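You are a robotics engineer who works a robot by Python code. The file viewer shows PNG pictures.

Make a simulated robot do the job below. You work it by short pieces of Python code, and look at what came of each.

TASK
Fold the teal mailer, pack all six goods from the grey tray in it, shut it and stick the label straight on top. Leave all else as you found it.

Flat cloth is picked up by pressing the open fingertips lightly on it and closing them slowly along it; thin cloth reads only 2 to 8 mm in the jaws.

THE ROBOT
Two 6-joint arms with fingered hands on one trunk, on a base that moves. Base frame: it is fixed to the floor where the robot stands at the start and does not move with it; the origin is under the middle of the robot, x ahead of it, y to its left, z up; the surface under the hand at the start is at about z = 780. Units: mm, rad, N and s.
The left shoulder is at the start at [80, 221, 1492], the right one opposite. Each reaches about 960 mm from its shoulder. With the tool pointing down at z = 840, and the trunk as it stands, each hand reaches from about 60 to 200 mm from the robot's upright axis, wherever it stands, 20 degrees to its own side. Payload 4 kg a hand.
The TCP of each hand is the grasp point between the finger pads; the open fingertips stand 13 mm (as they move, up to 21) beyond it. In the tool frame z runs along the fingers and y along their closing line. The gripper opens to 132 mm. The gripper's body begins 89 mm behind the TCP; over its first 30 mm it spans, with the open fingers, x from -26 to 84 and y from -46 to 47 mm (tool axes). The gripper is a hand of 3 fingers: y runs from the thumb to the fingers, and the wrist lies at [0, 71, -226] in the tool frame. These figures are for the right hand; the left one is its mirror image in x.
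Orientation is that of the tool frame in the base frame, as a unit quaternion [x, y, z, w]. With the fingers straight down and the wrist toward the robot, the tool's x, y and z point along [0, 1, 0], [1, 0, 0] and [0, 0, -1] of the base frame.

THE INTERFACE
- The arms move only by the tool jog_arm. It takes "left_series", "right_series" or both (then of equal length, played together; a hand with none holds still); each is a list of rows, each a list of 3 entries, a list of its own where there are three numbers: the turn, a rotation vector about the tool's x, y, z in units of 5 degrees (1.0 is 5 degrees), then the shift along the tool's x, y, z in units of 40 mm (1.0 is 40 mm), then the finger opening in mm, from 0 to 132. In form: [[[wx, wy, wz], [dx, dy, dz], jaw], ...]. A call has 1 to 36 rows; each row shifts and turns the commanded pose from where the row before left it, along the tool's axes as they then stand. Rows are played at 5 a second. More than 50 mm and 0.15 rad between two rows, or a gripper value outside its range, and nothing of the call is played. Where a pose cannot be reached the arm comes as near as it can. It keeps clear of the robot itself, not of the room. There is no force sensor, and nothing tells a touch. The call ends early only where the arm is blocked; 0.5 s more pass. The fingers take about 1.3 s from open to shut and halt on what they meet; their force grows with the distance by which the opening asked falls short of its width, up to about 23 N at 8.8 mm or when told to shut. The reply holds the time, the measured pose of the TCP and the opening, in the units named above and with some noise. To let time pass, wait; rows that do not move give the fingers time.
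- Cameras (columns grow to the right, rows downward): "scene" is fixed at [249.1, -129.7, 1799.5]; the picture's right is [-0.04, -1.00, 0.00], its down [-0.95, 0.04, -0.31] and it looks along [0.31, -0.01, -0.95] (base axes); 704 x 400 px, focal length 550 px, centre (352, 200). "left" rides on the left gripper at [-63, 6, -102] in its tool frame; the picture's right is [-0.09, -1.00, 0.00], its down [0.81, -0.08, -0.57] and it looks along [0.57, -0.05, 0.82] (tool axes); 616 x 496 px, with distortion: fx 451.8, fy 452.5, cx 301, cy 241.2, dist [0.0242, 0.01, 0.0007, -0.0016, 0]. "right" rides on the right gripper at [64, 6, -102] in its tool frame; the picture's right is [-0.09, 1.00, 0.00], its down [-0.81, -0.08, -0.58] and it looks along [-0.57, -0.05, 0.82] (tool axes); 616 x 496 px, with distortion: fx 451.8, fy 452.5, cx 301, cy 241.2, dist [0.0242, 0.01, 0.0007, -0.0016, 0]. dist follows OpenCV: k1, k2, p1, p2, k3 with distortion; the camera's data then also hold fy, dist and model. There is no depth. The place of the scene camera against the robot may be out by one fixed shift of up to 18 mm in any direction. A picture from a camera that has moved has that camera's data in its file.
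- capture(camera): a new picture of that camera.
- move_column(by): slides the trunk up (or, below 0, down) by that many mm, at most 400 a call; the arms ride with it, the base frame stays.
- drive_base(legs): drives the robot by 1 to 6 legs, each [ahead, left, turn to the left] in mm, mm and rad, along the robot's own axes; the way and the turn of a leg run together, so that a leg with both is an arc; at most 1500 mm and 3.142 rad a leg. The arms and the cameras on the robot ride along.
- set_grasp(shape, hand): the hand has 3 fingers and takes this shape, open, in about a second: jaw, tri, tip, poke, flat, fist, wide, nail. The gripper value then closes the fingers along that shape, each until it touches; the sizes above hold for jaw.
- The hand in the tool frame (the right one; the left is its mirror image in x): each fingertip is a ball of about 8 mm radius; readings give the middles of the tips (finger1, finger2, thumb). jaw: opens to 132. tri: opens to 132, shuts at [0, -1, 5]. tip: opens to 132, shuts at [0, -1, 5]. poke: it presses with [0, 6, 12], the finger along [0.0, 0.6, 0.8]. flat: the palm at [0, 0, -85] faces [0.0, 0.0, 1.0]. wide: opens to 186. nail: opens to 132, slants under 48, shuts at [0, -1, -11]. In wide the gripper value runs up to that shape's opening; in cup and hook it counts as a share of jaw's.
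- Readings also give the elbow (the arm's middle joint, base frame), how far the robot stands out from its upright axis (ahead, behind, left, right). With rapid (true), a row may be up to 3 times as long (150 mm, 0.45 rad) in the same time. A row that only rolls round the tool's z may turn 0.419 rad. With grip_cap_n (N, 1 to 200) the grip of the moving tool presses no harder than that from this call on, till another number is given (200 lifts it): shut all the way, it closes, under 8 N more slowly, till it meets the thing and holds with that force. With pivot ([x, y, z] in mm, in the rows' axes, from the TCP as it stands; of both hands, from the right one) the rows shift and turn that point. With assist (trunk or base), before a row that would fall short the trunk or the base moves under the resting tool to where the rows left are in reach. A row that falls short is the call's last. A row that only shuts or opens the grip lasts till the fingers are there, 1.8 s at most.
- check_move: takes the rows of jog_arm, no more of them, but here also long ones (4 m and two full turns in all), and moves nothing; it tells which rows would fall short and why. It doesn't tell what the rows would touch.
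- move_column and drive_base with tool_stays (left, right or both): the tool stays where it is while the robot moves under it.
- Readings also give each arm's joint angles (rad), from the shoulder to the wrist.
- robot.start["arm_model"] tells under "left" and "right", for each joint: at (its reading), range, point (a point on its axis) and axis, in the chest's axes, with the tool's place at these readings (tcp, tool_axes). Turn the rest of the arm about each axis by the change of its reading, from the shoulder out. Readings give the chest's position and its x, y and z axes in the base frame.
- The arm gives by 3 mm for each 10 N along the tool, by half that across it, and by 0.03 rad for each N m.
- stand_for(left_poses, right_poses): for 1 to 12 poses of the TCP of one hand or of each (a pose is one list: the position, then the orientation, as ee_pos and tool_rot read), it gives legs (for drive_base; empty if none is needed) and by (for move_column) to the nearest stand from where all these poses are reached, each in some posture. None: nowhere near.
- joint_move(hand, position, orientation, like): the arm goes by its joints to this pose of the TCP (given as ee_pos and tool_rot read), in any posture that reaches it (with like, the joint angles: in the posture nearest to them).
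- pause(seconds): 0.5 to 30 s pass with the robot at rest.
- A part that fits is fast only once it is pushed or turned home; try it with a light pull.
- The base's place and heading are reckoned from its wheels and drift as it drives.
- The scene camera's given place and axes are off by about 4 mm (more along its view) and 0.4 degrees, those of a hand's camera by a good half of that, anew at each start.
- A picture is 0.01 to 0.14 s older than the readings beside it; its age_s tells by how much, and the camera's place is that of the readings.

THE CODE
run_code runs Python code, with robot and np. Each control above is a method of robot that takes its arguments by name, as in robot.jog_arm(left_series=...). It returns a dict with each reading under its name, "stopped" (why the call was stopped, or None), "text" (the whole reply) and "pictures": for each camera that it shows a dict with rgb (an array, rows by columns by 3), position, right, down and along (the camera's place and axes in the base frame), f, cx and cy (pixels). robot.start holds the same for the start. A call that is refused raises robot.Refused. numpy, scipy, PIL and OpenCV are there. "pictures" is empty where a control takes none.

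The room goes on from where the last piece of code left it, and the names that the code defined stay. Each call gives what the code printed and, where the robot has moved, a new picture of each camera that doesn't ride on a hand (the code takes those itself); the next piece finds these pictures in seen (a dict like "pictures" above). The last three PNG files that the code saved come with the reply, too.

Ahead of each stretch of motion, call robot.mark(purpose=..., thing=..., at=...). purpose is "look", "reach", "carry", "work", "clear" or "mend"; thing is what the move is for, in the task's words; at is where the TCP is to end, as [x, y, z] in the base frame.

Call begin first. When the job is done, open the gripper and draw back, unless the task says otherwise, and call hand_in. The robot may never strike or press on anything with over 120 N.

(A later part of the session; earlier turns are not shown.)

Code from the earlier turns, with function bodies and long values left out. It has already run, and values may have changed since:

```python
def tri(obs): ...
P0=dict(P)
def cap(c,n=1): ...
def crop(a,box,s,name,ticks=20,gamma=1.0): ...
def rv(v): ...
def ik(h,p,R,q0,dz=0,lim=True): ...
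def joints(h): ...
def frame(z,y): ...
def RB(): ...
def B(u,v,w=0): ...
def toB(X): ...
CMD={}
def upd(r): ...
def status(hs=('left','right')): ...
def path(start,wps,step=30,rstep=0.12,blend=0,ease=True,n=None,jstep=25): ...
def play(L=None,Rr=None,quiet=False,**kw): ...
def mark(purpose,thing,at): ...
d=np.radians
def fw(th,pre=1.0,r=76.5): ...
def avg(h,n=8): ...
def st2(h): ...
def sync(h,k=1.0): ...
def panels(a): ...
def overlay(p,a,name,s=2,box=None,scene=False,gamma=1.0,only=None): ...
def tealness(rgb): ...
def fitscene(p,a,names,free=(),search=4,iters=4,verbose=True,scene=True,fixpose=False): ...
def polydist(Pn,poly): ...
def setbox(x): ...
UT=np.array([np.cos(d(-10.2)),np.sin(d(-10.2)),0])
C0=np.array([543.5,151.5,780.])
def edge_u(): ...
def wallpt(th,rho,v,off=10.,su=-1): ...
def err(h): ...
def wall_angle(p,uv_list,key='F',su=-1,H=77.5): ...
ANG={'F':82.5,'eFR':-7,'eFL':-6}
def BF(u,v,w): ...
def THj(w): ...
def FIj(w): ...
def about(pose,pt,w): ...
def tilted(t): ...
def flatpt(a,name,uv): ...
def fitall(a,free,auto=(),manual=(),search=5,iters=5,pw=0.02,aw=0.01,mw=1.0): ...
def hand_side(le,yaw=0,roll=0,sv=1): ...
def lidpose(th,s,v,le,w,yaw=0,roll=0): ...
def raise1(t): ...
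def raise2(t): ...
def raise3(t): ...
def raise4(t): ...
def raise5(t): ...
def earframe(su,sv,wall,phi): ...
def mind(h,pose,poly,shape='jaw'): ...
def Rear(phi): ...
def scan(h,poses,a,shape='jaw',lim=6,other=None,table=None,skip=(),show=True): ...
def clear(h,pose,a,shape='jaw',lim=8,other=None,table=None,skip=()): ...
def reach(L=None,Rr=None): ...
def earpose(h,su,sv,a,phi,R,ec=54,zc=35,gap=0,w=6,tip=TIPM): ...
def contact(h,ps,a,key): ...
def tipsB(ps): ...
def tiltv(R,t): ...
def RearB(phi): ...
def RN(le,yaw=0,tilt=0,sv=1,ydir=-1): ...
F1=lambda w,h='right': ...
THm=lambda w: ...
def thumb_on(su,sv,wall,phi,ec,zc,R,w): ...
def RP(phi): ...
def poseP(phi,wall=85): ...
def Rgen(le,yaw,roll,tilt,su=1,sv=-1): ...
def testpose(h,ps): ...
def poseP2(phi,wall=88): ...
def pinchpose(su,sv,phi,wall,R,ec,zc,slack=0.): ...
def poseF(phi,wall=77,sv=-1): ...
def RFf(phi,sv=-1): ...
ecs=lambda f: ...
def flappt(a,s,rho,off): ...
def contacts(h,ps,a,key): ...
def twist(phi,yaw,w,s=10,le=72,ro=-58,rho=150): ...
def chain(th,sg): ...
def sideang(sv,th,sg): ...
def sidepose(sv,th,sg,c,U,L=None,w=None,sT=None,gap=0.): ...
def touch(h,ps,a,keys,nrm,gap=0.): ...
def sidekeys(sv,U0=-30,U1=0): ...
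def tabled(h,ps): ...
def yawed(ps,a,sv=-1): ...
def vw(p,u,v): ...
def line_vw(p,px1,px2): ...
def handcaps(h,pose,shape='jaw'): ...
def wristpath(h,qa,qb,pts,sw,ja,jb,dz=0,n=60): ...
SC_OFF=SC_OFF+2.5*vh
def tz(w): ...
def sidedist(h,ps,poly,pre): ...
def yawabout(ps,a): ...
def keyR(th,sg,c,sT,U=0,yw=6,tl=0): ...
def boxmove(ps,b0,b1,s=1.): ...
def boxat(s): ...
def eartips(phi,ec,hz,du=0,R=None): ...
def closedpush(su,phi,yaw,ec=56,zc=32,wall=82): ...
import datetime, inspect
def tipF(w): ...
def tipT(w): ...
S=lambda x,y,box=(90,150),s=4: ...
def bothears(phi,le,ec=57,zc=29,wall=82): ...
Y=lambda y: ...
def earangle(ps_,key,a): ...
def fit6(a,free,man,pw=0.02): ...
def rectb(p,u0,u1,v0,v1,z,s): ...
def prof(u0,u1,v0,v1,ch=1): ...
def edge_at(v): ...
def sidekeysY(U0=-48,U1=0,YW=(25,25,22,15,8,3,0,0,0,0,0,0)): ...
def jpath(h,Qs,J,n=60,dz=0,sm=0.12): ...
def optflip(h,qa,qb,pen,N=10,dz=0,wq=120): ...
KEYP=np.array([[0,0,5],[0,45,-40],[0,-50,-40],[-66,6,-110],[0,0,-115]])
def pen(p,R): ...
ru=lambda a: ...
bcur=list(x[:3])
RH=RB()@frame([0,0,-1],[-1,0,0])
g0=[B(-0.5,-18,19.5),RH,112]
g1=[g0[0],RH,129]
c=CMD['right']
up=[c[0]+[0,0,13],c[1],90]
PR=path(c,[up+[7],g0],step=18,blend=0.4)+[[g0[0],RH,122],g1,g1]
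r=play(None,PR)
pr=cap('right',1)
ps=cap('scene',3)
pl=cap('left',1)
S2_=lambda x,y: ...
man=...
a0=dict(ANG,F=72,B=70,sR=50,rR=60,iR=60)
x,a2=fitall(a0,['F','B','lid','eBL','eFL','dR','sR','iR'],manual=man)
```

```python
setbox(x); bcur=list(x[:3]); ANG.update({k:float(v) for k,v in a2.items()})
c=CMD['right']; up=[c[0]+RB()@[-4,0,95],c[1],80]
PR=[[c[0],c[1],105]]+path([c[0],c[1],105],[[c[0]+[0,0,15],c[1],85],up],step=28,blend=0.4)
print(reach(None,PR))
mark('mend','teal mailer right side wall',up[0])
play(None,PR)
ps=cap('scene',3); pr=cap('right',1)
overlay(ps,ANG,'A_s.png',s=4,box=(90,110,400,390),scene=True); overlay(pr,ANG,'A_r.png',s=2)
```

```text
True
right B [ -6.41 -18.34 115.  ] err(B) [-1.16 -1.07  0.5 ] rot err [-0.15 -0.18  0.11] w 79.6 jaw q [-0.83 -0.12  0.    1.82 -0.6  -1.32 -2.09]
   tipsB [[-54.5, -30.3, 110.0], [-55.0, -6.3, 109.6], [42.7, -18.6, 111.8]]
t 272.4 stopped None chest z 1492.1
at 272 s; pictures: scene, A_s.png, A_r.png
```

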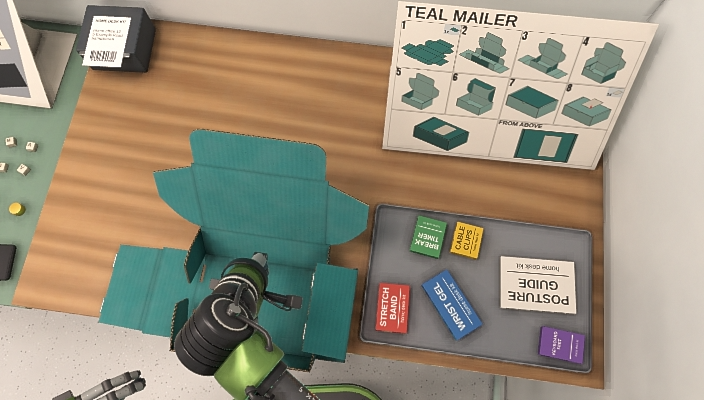

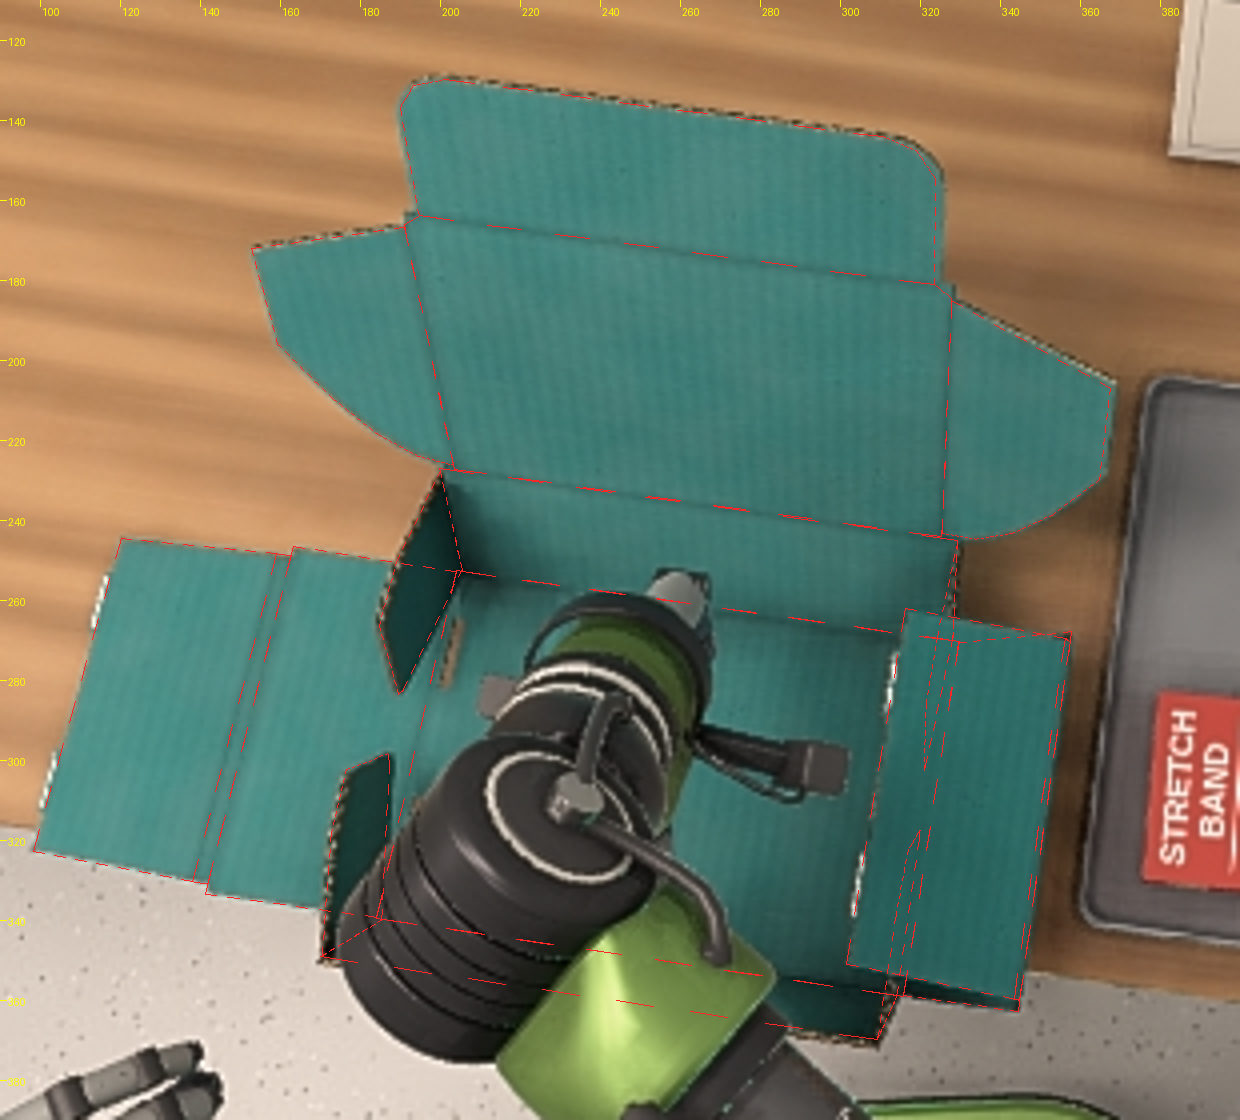

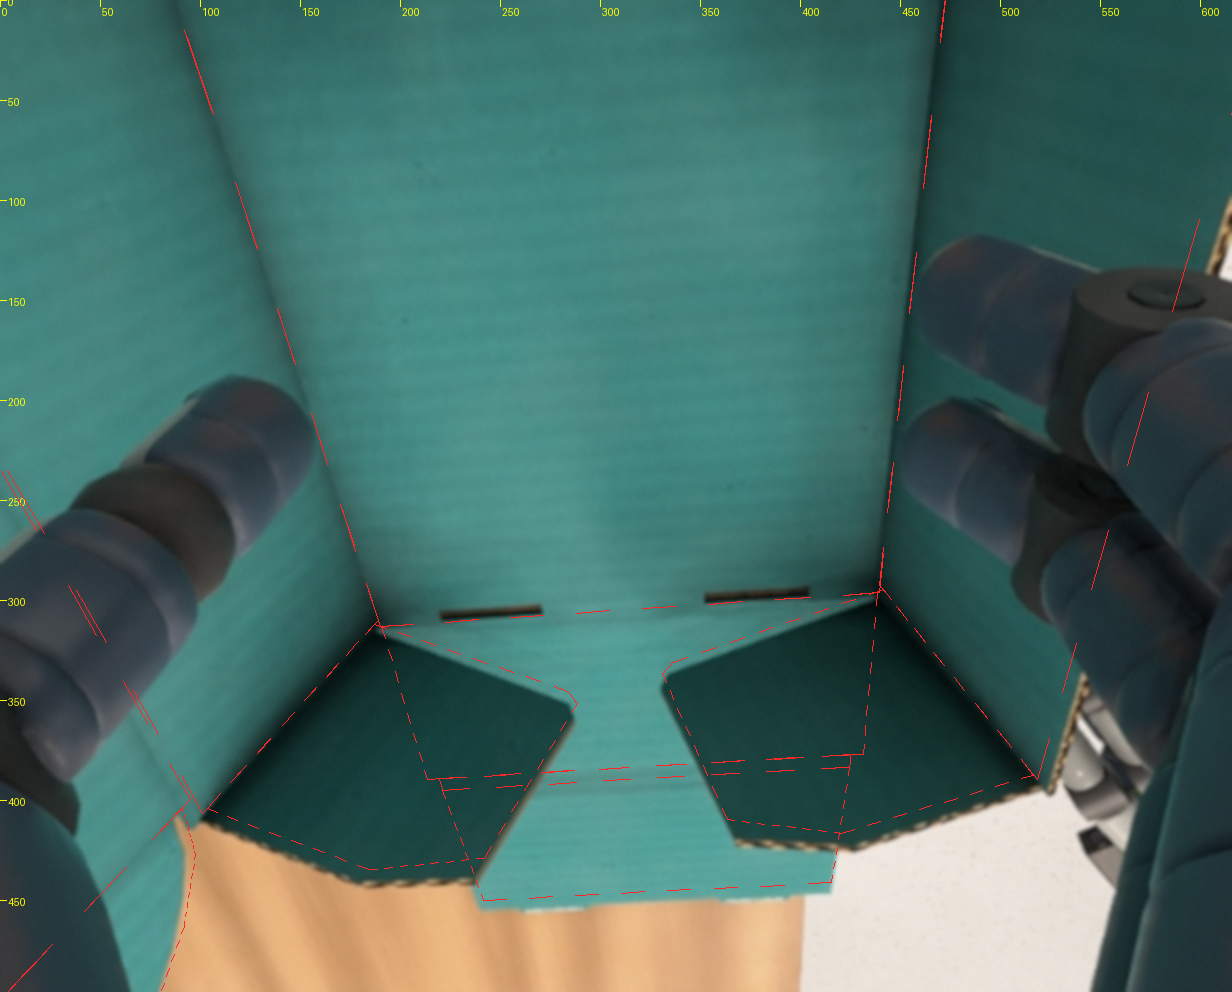

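```python
ANG.update(F=74.5,B=64.5,lid=-1)
for le in (52,55):
  R=RN(le,sv=-1)
  for u0 in (3,5):
    for w0 in (20,23):
        o=[]
        for v0,wd,a in ((118,186,ANG),(110,186,ANG),(110,176,dict(ANG,F=82,B=78)),(110,165,dict(ANG,F=90,B=90))):
            cl=clear('left',[B(u0 if wd>180 else u0/2,v0,w0),R,wd],a,lim=4,table=-200); 
            dd={}
            for x_,n,k in cl: dd.setdefault(n,(x_,k))
            o.append(dd)
        print(le,u0,w0,o)
```

```text
52 3 20 [{'f1d': (-1.5, 'F')}, {'f1d': (-7.2, 'F'), 'f1m': (-3.8, 'eFL'), 'thd': (-0.2, 'B')}, {'f1d': (-6.6, 'F'), 'f1m': (-5.8, 'eFL'), 'thd': (-0.1, 'B'), 'thm': (2.6, 'B')}, {'f1m': (-8.2, 'F'), 'f1d': (-7.4, 'F'), 'thd': (-0.6, 'B'), 'f2d': (0.6, 'F')}]
52 3 23 [{'f1d': (-2.0, 'F')}, {'f1d': (-7.5, 'F'), 'f1m': (-3.9, 'eFL'), 'thd': (-1.2, 'B')}, {'f1d': (-6.9, 'F'), 'f1m': (-5.8, 'eFL'), 'thd': (-0.5, 'B'), 'thm': (2.5, 'B')}, {'f1m': (-8.2, 'F'), 'f1d': (-7.4, 'F'), 'thd': (-0.6, 'B'), 'f2d': (0.6, 'F')}]
52 5 20 [{'f1d': (-2.7, 'F'), 'f1m': (3.9, 'eFL')}, {'f1d': (-8.5, 'F'), 'f1m': (-4.0, 'eFL'), 'thd': (1.0, 'B')}, {'f1d': (-7.4, 'F'), 'f1m': (-5.9, 'eFL'), 'thd': (0.6, 'B'), 'thm': (2.7, 'B')}, {'f1m': (-8.3, 'eFL'), 'f1d': (-8.0, 'F'), 'f2d': (-0.2, 'F'), 'thd': (0.2, 'B')}]
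52 5 23 [{'f1d': (-3.4, 'F'), 'f1m': (3.8, 'eFL')}, {'f1d': (-9.0, 'F'), 'f1m': (-4.1, 'eFL'), 'thd': (0.1, 'B')}, {'f1d': (-7.8, 'F'), 'f1m': (-5.9, 'eFL'), 'thd': (0.2, 'B'), 'thm': (2.6, 'B')}, {'f1m': (-8.3, 'eFL'), 'f1d': (-8.0, 'F'), 'f2d': (-0.2, 'F'), 'thd': (0.2, 'B')}]
55 3 20 [{'f1d': (-0.7, 'F')}, {'f1d': (-6.2, 'F'), 'f1m': (-2.4, 'eFL'), 'thd': (0.4, 'B')}, {'f1d': (-5.9, 'F'), 'f1m': (-4.5, 'eFL'), 'thd': (0.4, 'B'), 'thm': (3.4, 'B')}, {'f1m': (-7.0, 'F'), 'f1d': (-6.7, 'F'), 'thd': (-0.4, 'B'), 'f2d': (0.5, 'F')}]
55 3 23 [{'f1d': (-1.3, 'F')}, {'f1d': (-6.9, 'F'), 'f1m': (-2.5, 'eFL'), 'thd': (-0.6, 'B')}, {'f1d': (-6.3, 'F'), 'f1m': (-4.6, 'eFL'), 'thd': (-0.1, 'B'), 'thm': (3.4, 'B')}, {'f1m': (-7.0, 'F'), 'f1d': (-6.7, 'F'), 'thd': (-0.4, 'B'), 'f2d': (0.5, 'F')}]
55 5 20 [{'f1d': (-2.1, 'F')}, {'f1d': (-7.7, 'F'), 'f1m': (-2.6, 'eFL'), 'thd': (1.6, 'B')}, {'f1d': (-6.7, 'F'), 'f1m': (-4.6, 'eFL'), 'thd': (1.1, 'B'), 'thm': (3.6, 'B')}, {'f1d': (-7.7, 'F'), 'f1m': (-7.1, 'eFL'), 'f2d': (-0.4, 'F'), 'thd': (0.5, 'B')}]
55 5 23 [{'f1d': (-2.7, 'F')}, {'f1d': (-7.9, 'F'), 'f1m': (-2.7, 'eFL'), 'thd': (0.7, 'B')}, {'f1d': (-7.0, 'F'), 'f1m': (-4.7, 'eFL'), 'thd': (0.7, 'B'), 'thm': (3.5, 'B')}, {'f1d': (-7.7, 'F'), 'f1m': (-7.1, 'eFL'), 'f2d': (-0.4, 'F'), 'thd': (0.5, 'B')}]
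at 272 s; pictures: none, as the robot has not moved
```

```python
RS=rv([0,0,d(-3)])@RN(54,sv=-1)
sq=[B(2.5,110,24),RS,186]; sq0=[B(2.5,138,26),RS,186]; sq1=[B(-2,165,48),RS,180]
qb,e=ik('left',sq1[0],sq1[1],np.array([0.45,0.08,0,1.03,-2.0,1.33,-0.76])); print(qb,e)
qa=joints('left')
def pen2(p,R):
    X=p+KEYP@R.T; du=np.maximum(-191-(X-C0)@UT,0); dz=np.maximum(X[:,2]-780,0); t=np.sqrt(du**2+dz**2)
    Xb=toB(X); bx=np.sqrt(np.maximum(-100-Xb[:,0],0)**2+np.maximum(Xb[:,1]-128,0)**2+np.maximum(Xb[:,2]-100,0)**2)
    return 10*(np.maximum(0,np.array([50,50,50,42,50])-t).sum()+np.maximum(0,45-bx).sum())
Qo=optflip('left',qa,qb,pen2); print(np.round(Qo,2))
W,Q=jpath('left',Qo,np.interp(np.arange(12),[0,6,11],[8,40,180]),sm=0.05)
for p in W[::6]+[W[-1]]: print(toB(p[0]),round(p[2]),tabled('left',p),clear('left',p,ANG,lim=20)[:1])
PL=path(CMD['left'],W[:-1]+[sq1,sq0],step=42,rstep=0.135,blend=0.3,jstep=30); print(len(PL))
RH=RB()@frame([0,0,-1],[-1,0,0]); hold=[B(2,-22,8),RH,84]
PR=path(CMD['right'],[[B(2,-22,24),RH,84],hold+[7]],step=25)
scan('left',PL,ANG,lim=10,other=('right',[hold])); print(min(tabled('left',p) for p in PL),reach(PL,PR))
```

```text
[ 0.49  0.03  0.    1.17 -1.99  1.34 -0.74] 1.1060913090886474e-08
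[[ 1.2  -0.    0.    0.77  0.48 -1.25 -2.56]
 [ 1.09 -0.13  0.    1.07  0.42 -1.08 -2.44]
 [ 0.98 -0.25  0.    1.26  0.3  -0.82 -2.27]
 [ 0.84 -0.33  0.    1.34  0.08 -0.51 -2.08]
 [ 0.8  -0.37  0.    1.32 -0.21 -0.17 -1.82]
 [ 0.9  -0.37  0.    1.25 -0.59  0.19 -1.59]
 [ 1.12 -0.37  0.    1.24 -0.98  0.56 -1.37]
 [ 1.27 -0.37  0.    1.32 -1.31  0.87 -1.18]
 [ 1.15 -0.35  0.    1.4  -1.51  1.   -1.04]
 [ 0.96 -0.26  0.    1.38 -1.68  1.12 -0.91]
 [ 0.73 -0.13  0.    1.31 -1.84  1.24 -0.81]
 [ 0.49  0.03  0.    1.17 -1.99  1.34 -0.74]]
[-167.31  215.25  -63.26] 9 (83.4, 'f1d') []
[-150.82  249.91  -76.25] 15 (65.3, 'f1d') []
[-137.9   285.35  -79.09] 21 (50.9, 'f1d') []
[-128.8   314.97  -73.7 ] 26 (41.4, 'f1d') []
[-122.24  337.22  -60.85] 31 (35.6, 'f1d') []
[-116.91  348.63  -41.9 ] 35 (32.6, 'f1d') []
[-113.79  349.26  -14.39] 40 (33.2, 'f1d') []
[-103.12  332.67   23.  ] 64 (32.9, 'thd') []
[-64.89 279.37  50.46] 107 (39.1, 'f2d') []
[-26.29 215.2   50.86] 149 (38.5, 'cam') []
[ -2. 165.  48.] 180 (38.1, 'cam') []
28
left near: []
(16.1, 'cam') True
at 272 s; pictures: scene
```

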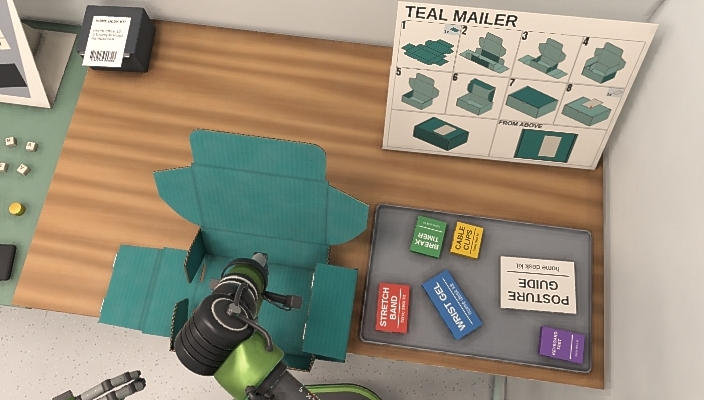

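```python
mark('mend','teal mailer front and back walls',sq[0])
r=play(PL,PR)
ps=cap('scene',2); pl=cap('left',1)
overlay(ps,ANG,'A_s.png',s=4,box=(90,110,400,390),scene=True); overlay(pl,ANG,'A_l.png',s=2)
```

```text
left B [  3.12 138.2   25.3 ] err(B) [ 0.62  0.2  -0.7 ] rot err [ 0.08 -0.17  0.06] w 185.7 wide q [ 0.42  0.02  0.    1.11 -1.95  1.25 -0.79]
   tipsB [[-98.0, 160.7, 21.9], [-97.2, 146.7, 41.8], [107.0, 145.1, 34.1]]
right B [  3.06 -22.28  16.4 ] err(B) [ 1.06 -0.28  8.4 ] rot err [-0.01  0.16  0.08] w 85.6 jaw q [-0.79 -0.08  0.    1.49 -0.65 -1.07 -1.95]
   tipsB [[-46.8, -34.8, 10.6], [-46.6, -10.6, 11.2], [54.8, -22.3, 11.0]]
t 279.5 stopped None chest z 1492.3
at 280 s; pictures: scene, A_s.png, A_l.png
```

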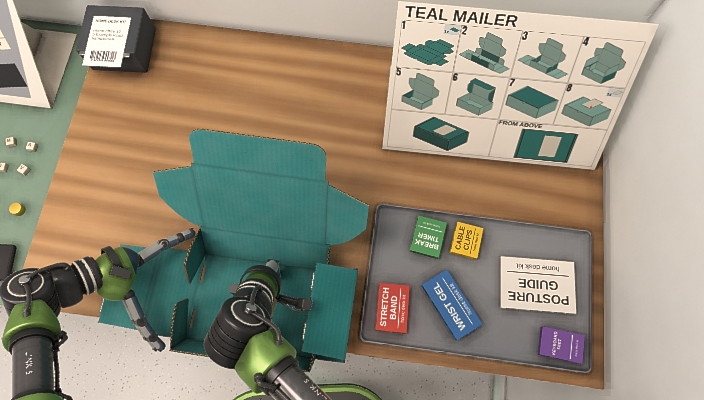

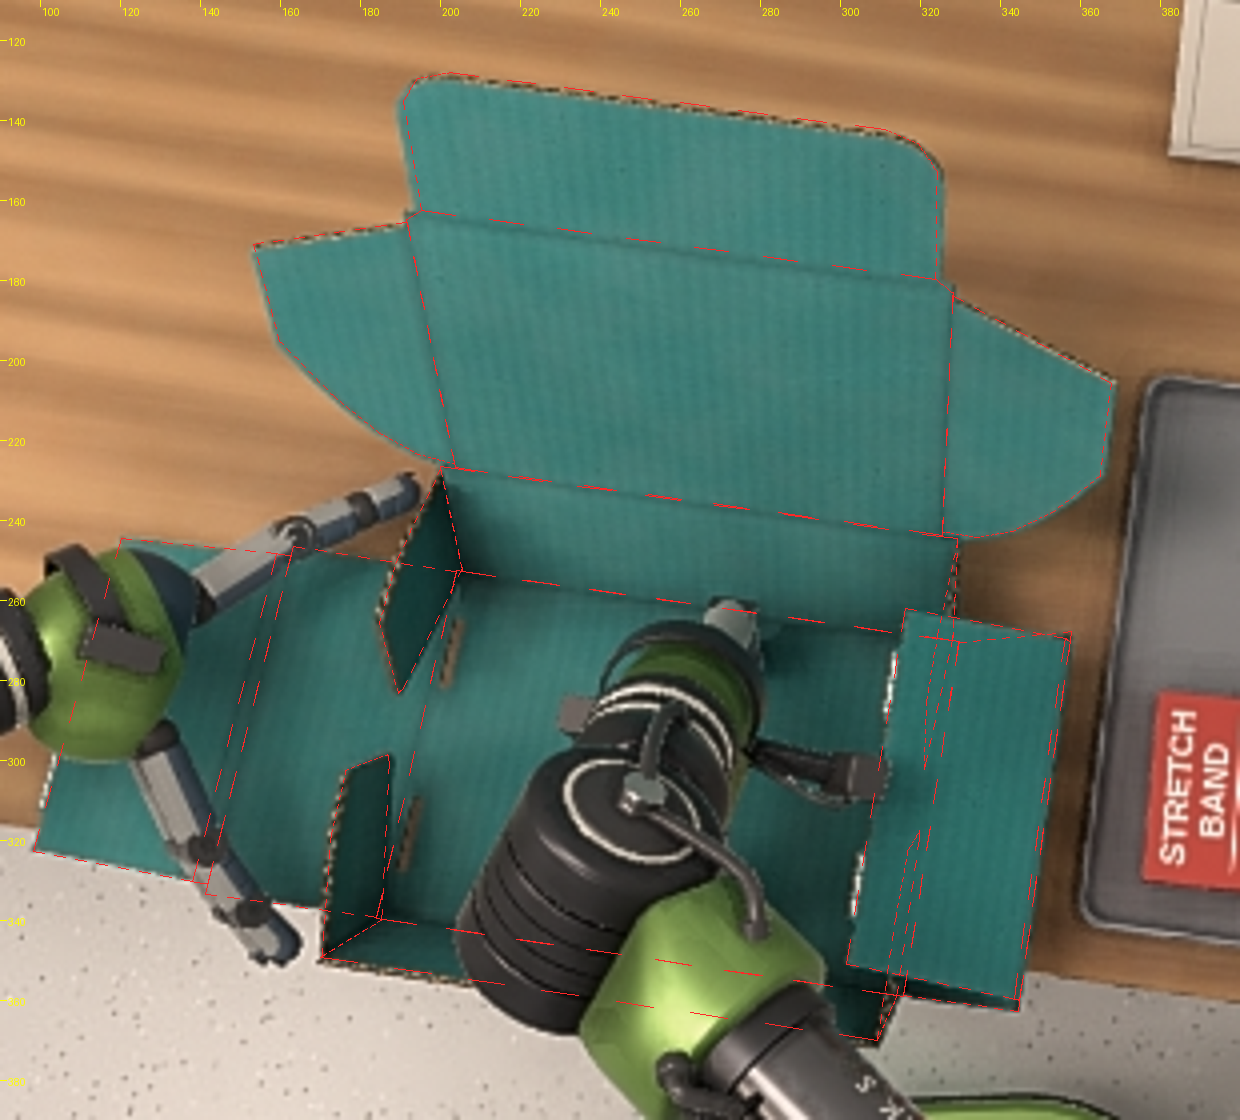

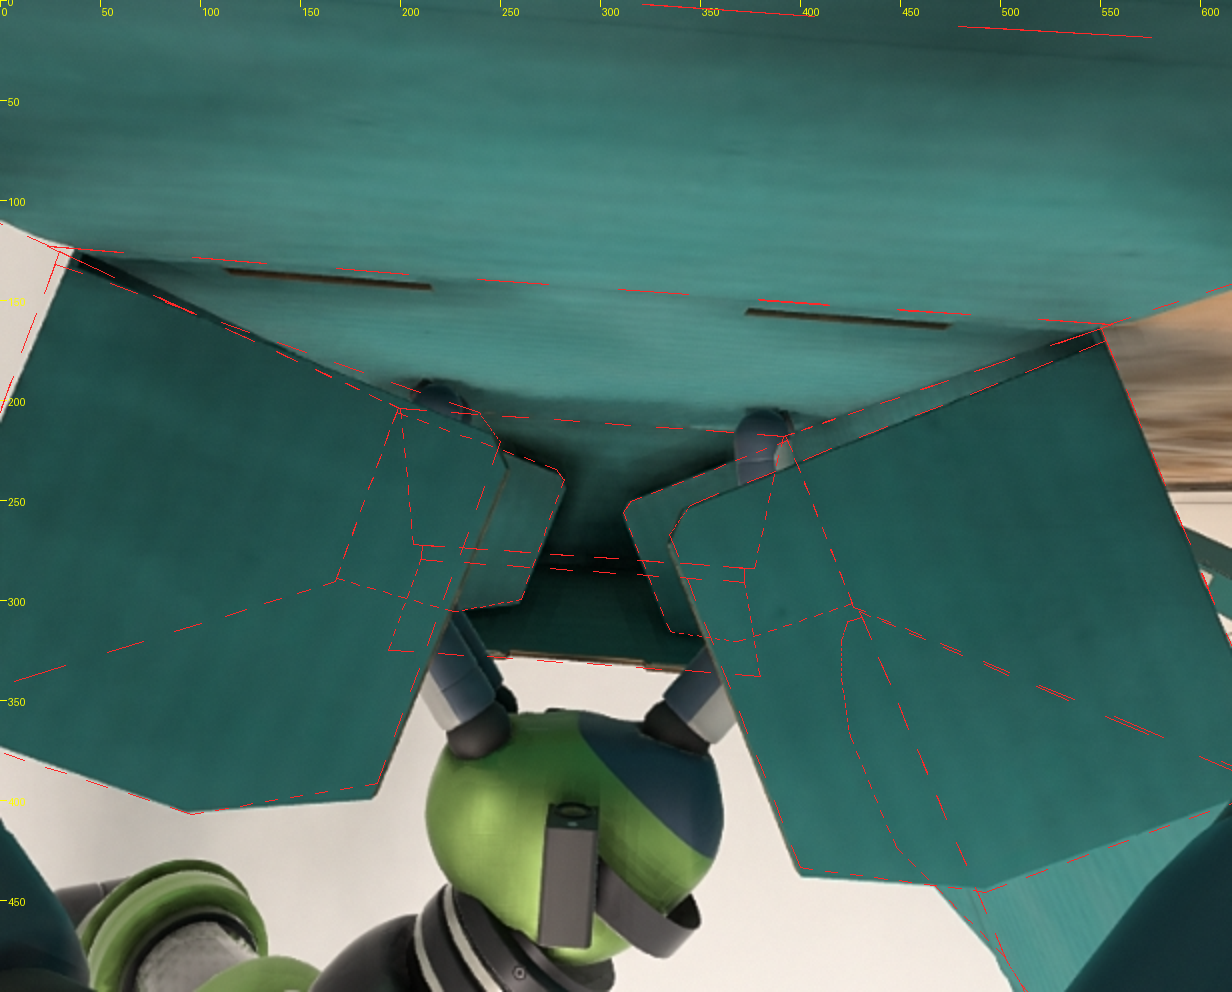

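```python
sq=[B(0.5,110,23),RS,186]
mark('work','teal mailer front and back walls',sq[0])
play(path(CMD['left'],[sq],step=9))
play([[sq[0],RS,154.]]*2,grip_cap_n=12,quiet=True)
r=upd(robot.pause(seconds=1.0)); status()
ps=cap('scene',2); pl=cap('left',1)
a=dict(ANG,F=90,B=90)
overlay(ps,a,'A_s.png',s=4,box=(90,150,400,390),scene=True); overlay(pl,a,'A_l.png',s=2)
```

```text
left B [  2.97 113.66  22.8 ] err(B) [ 2.47  3.66 -0.2 ] rot err [ 0.01 -0.17  0.25] w 185.6 wide q [ 0.36 -0.02  0.    1.14 -1.93  1.2  -0.76]
   tipsB [[-98.2, 135.8, 19.3], [-98.6, 121.3, 38.8], [106.8, 120.9, 31.6]]
t 281.1 stopped None chest z 1492.3
left B [  2.52 113.88  23.2 ] err(B) [2.02 3.88 0.2 ] rot err [ 0.08 -0.24  0.28] w 172.9 wide q [ 0.36 -0.02  0.    1.14 -1.93  1.2  -0.77]
   tipsB [[-84.5, 128.6, 16.0], [-92.7, 117.5, 37.5], [98.7, 117.2, 29.4]]
right B [  3.03 -22.09  16.1 ] err(B) [ 1.03 -0.09  8.1 ] rot err [-0.12  0.4   0.32] w 83.8 jaw q [-0.79 -0.08  0.    1.49 -0.64 -1.07 -1.96]
   tipsB [[-46.8, -34.9, 10.6], [-46.7, -10.7, 11.1], [54.5, -21.3, 11.6]]
t 283.7 stopped None chest z 1491.9
at 284 s; pictures: scene, A_s.png, A_l.png
```

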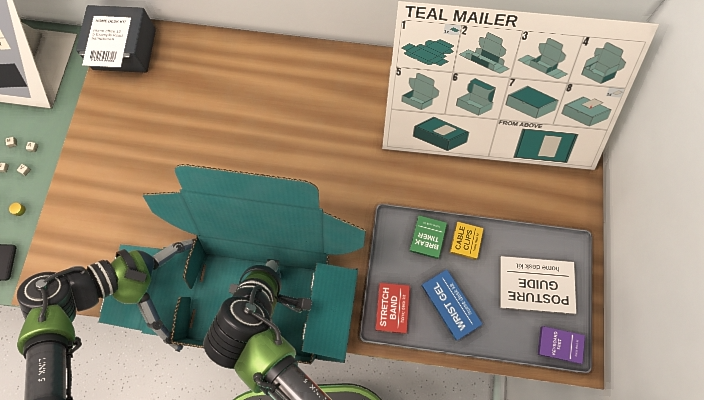

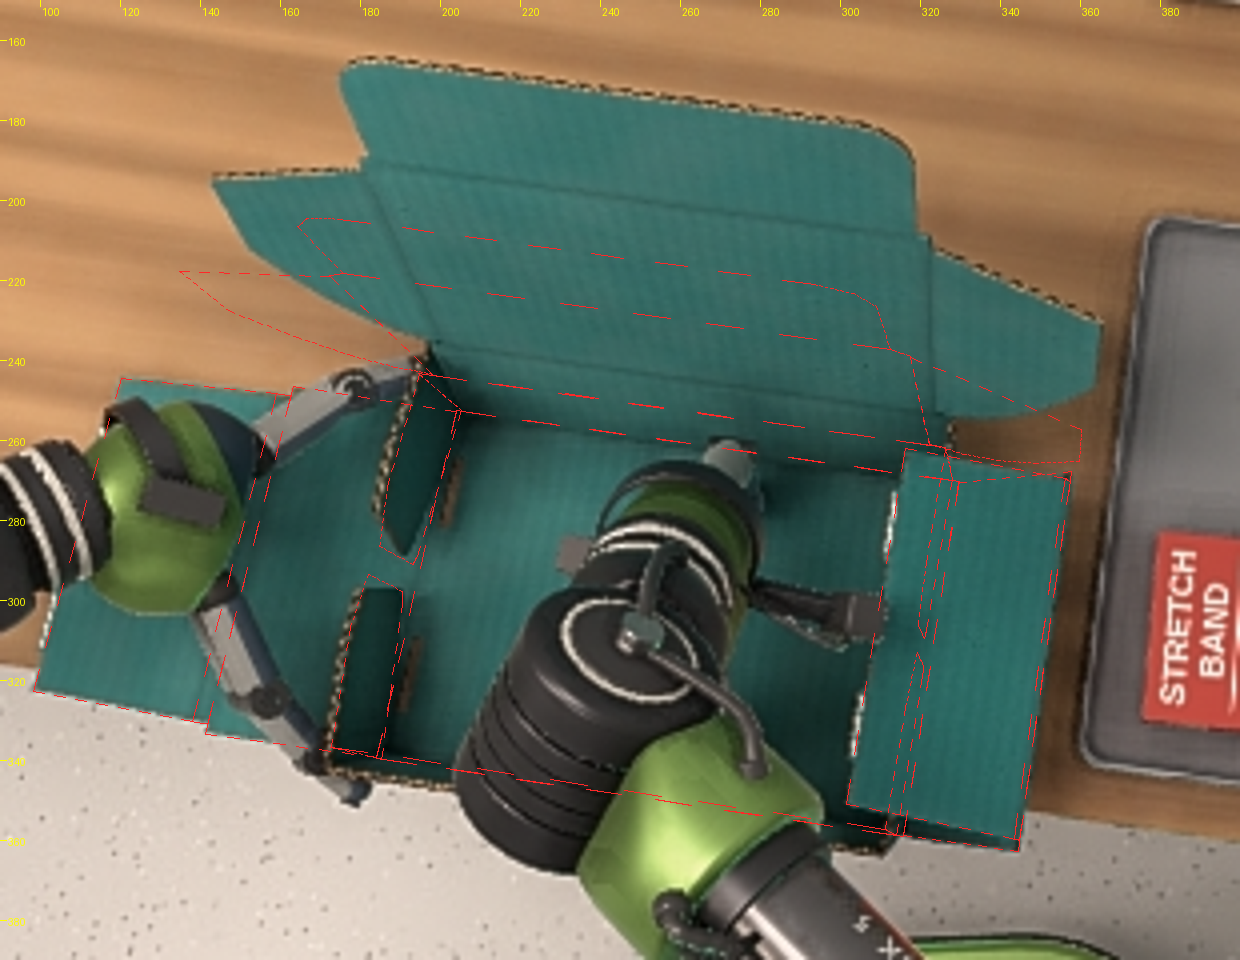

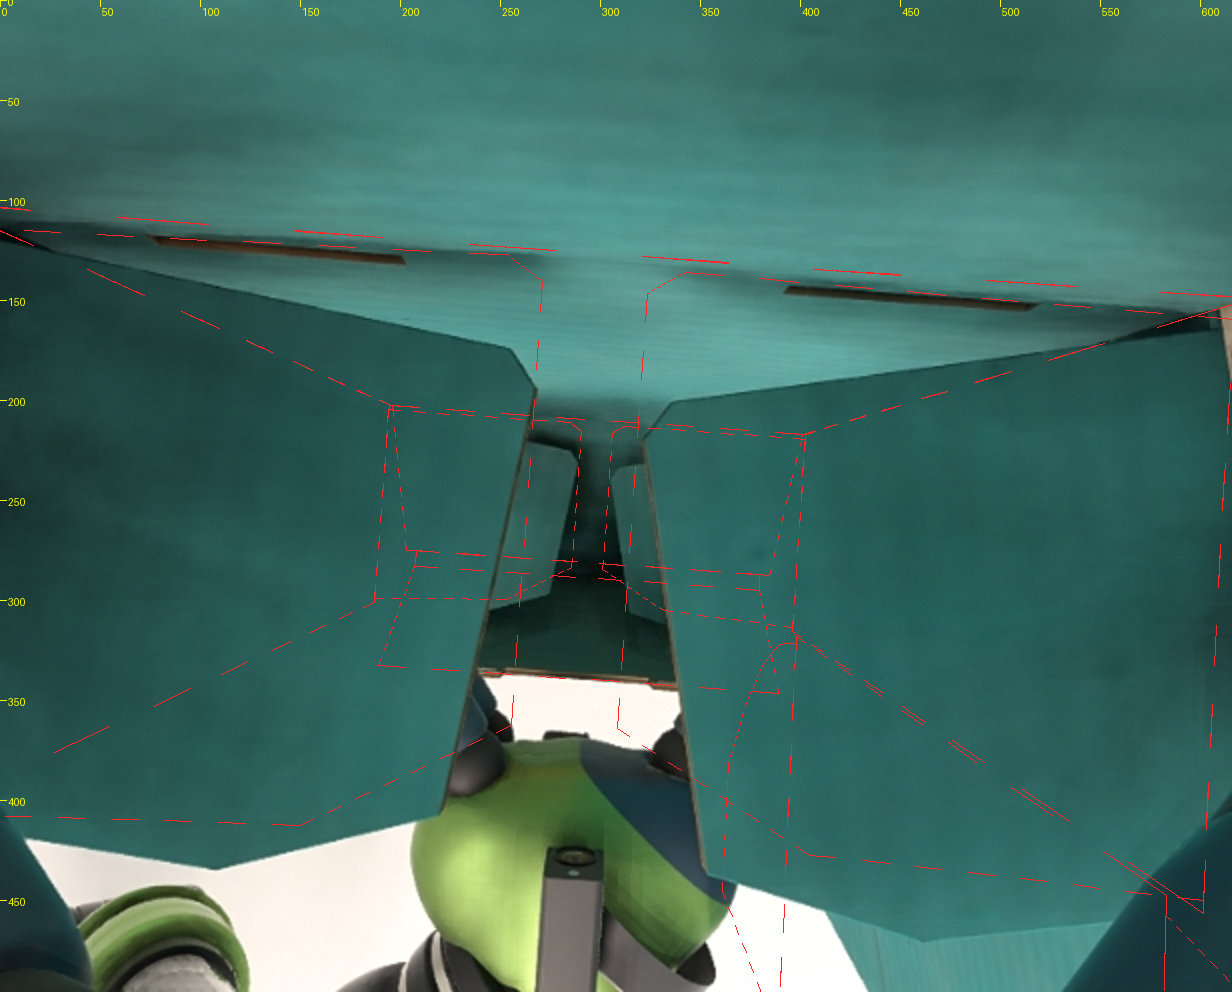

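```python
r=upd(robot.pause(seconds=1.5)); status(['left']); print(r['left_fingertips'])
ps=cap('scene',2)
overlay(ps,a,'A_s.png',s=4,box=(90,150,400,390),scene=True)
```

```text
left B [  1.91 113.36  23.2 ] err(B) [1.41 3.36 0.2 ] rot err [ 0.01 -0.25  0.11] w 165.7 wide q [ 0.36 -0.02  0.    1.15 -1.93  1.2  -0.77]
   tipsB [[-81.3, 125.9, 14.1], [-90.1, 117.2, 36.5], [95.6, 115.7, 27.6]]
t 285.2 stopped None chest z 1491.9
[[-12.0, 83.8, -1.6], [11.5, 92.0, -7.4], [-0.9, -93.5, -8.1]]
at 285 s; pictures: scene, A_s.png
```

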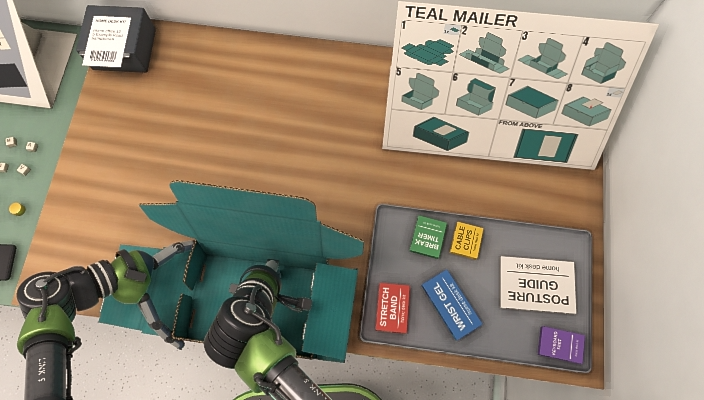

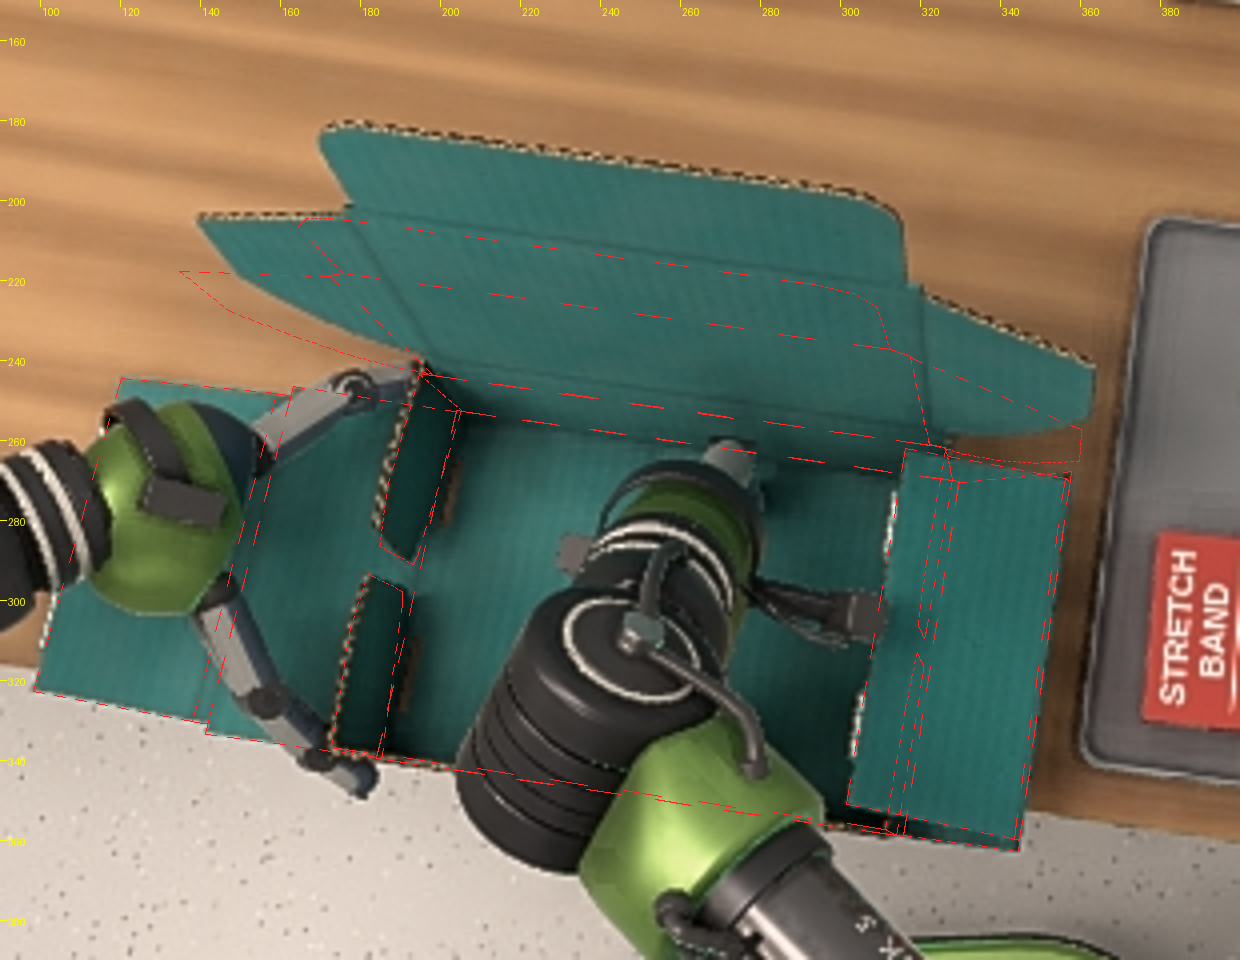

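```python
RS=rv([0,0,d(-1)])@RN(56,sv=-1)
sq=[B(-0.5,104,33),RS,184]; c=CMD['left']
mark('work','teal mailer front and back walls',sq[0])
play([[c[0],c[1],182.]]+path([c[0],c[1],182.],[sq],step=5),quiet=True); status(['left'])
play([[sq[0],RS,152.]]*2,grip_cap_n=10,quiet=True)
r=upd(robot.pause(seconds=2.5)); status(['left'])
ps=cap('scene',2); pl=cap('left',1)
overlay(ps,a,'A_s.png',s=4,box=(90,150,400,390),scene=True); overlay(pl,a,'A_l.png',s=2)
```

```text
left B [  0.63 106.52  32.6 ] err(B) [ 1.13  2.52 -0.4 ] rot err [ 0.1  -0.39  0.  ] w 181.7 wide q [ 0.36 -0.04  0.    1.19 -1.9   1.2  -0.73]
   tipsB [[-99.7, 125.0, 28.5], [-100.3, 111.8, 49.0], [100.7, 115.2, 40.4]]
t 287.9 stopped None chest z 1491.9
left B [  0.56 108.03  34.1 ] err(B) [1.06 4.03 1.1 ] rot err [ 0.1  -0.46  0.22] w 164.5 wide q [ 0.36 -0.05  0.    1.19 -1.9   1.2  -0.73]
   tipsB [[-85.2, 118.3, 25.1], [-88.8, 106.2, 45.1], [90.7, 111.8, 38.1]]
t 291.7 stopped None chest z 1491.9
at 292 s; pictures: scene, A_s.png, A_l.png
```

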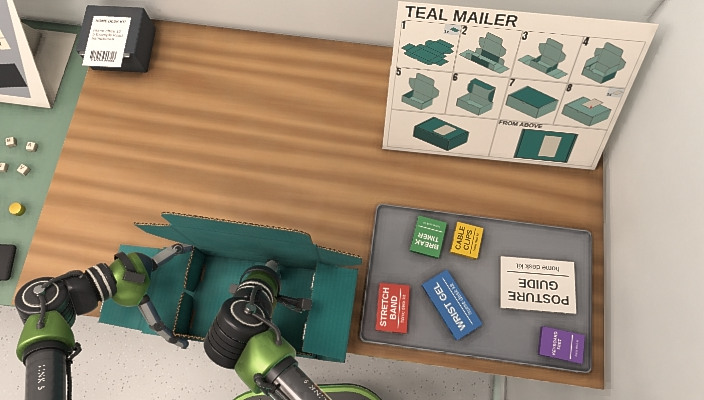

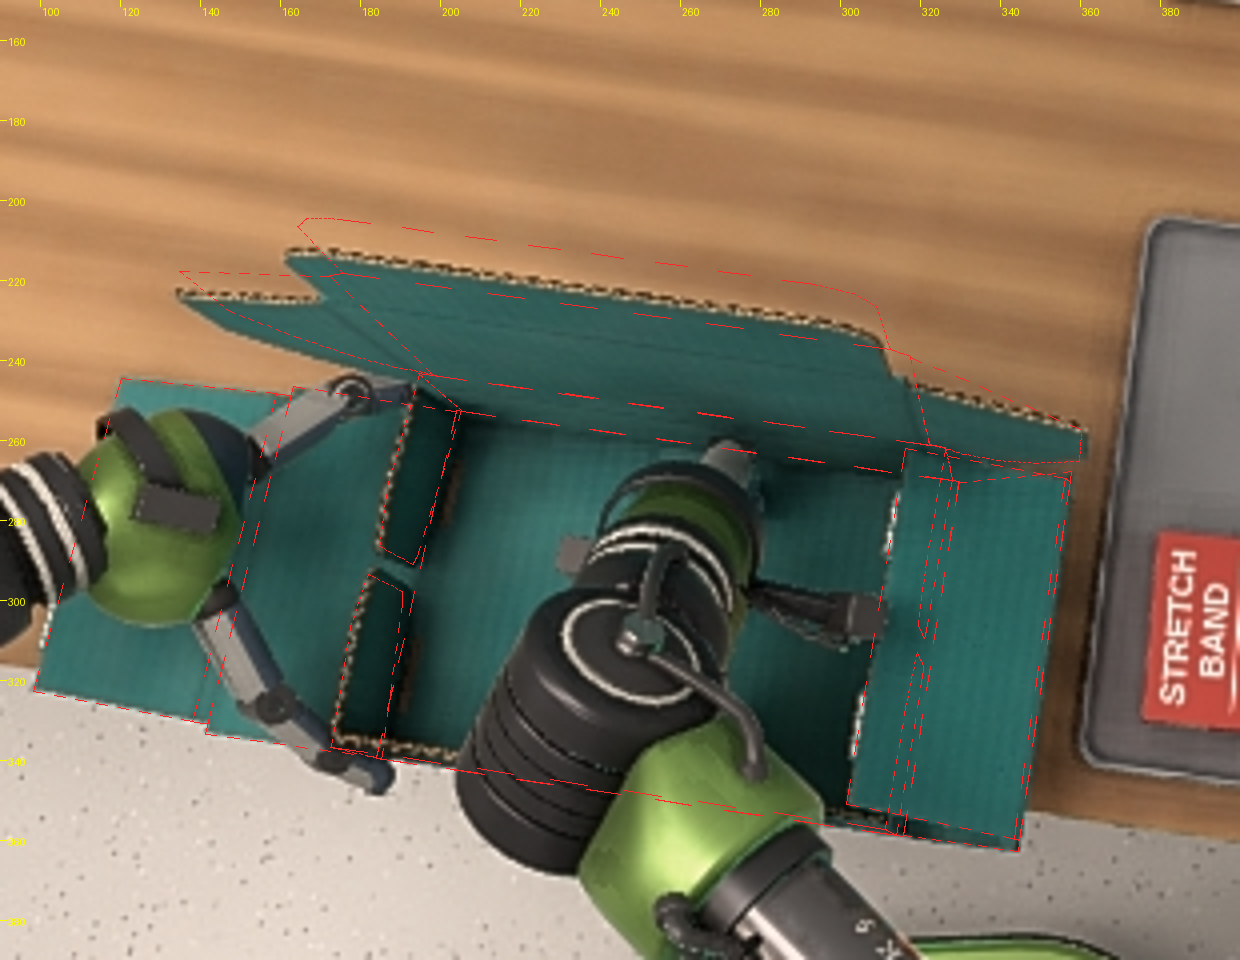

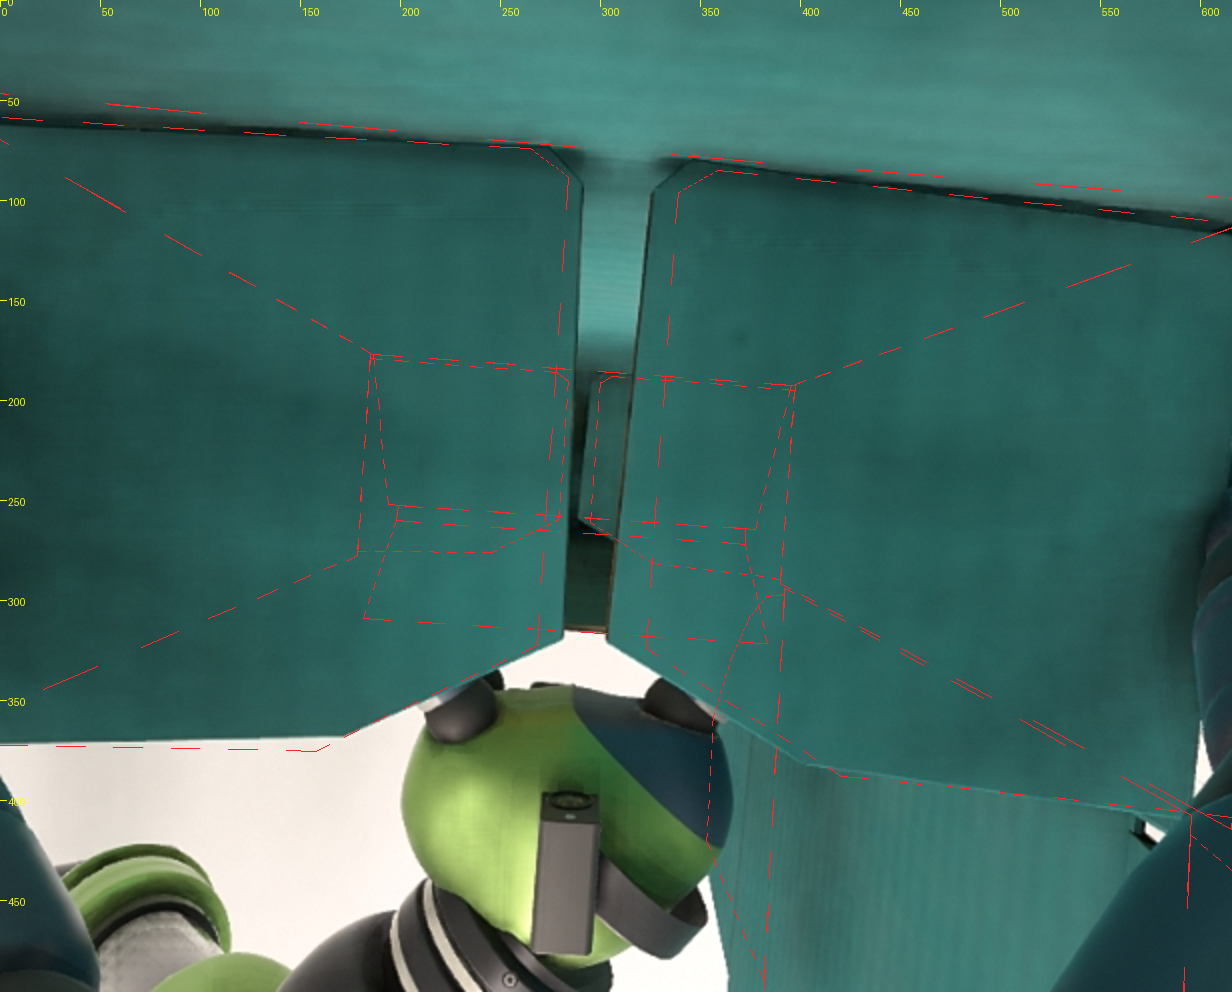

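```python
ANG.update(F=92,B=92,eFL=87,eBL=86)
ps=cap('scene',6)
crop(ps,(350,190,610,380),5,'A_s.png',ticks=10); crop(P0['right'],(30,315,350,496),4,'A_r.png',ticks=10)
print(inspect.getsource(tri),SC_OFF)
```

```text
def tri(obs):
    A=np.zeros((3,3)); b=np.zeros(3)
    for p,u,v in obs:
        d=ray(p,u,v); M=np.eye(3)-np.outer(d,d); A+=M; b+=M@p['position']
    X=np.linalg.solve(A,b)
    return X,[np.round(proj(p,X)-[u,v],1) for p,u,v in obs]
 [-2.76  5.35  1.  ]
at 292 s; pictures: A_s.png, A_r.png
```

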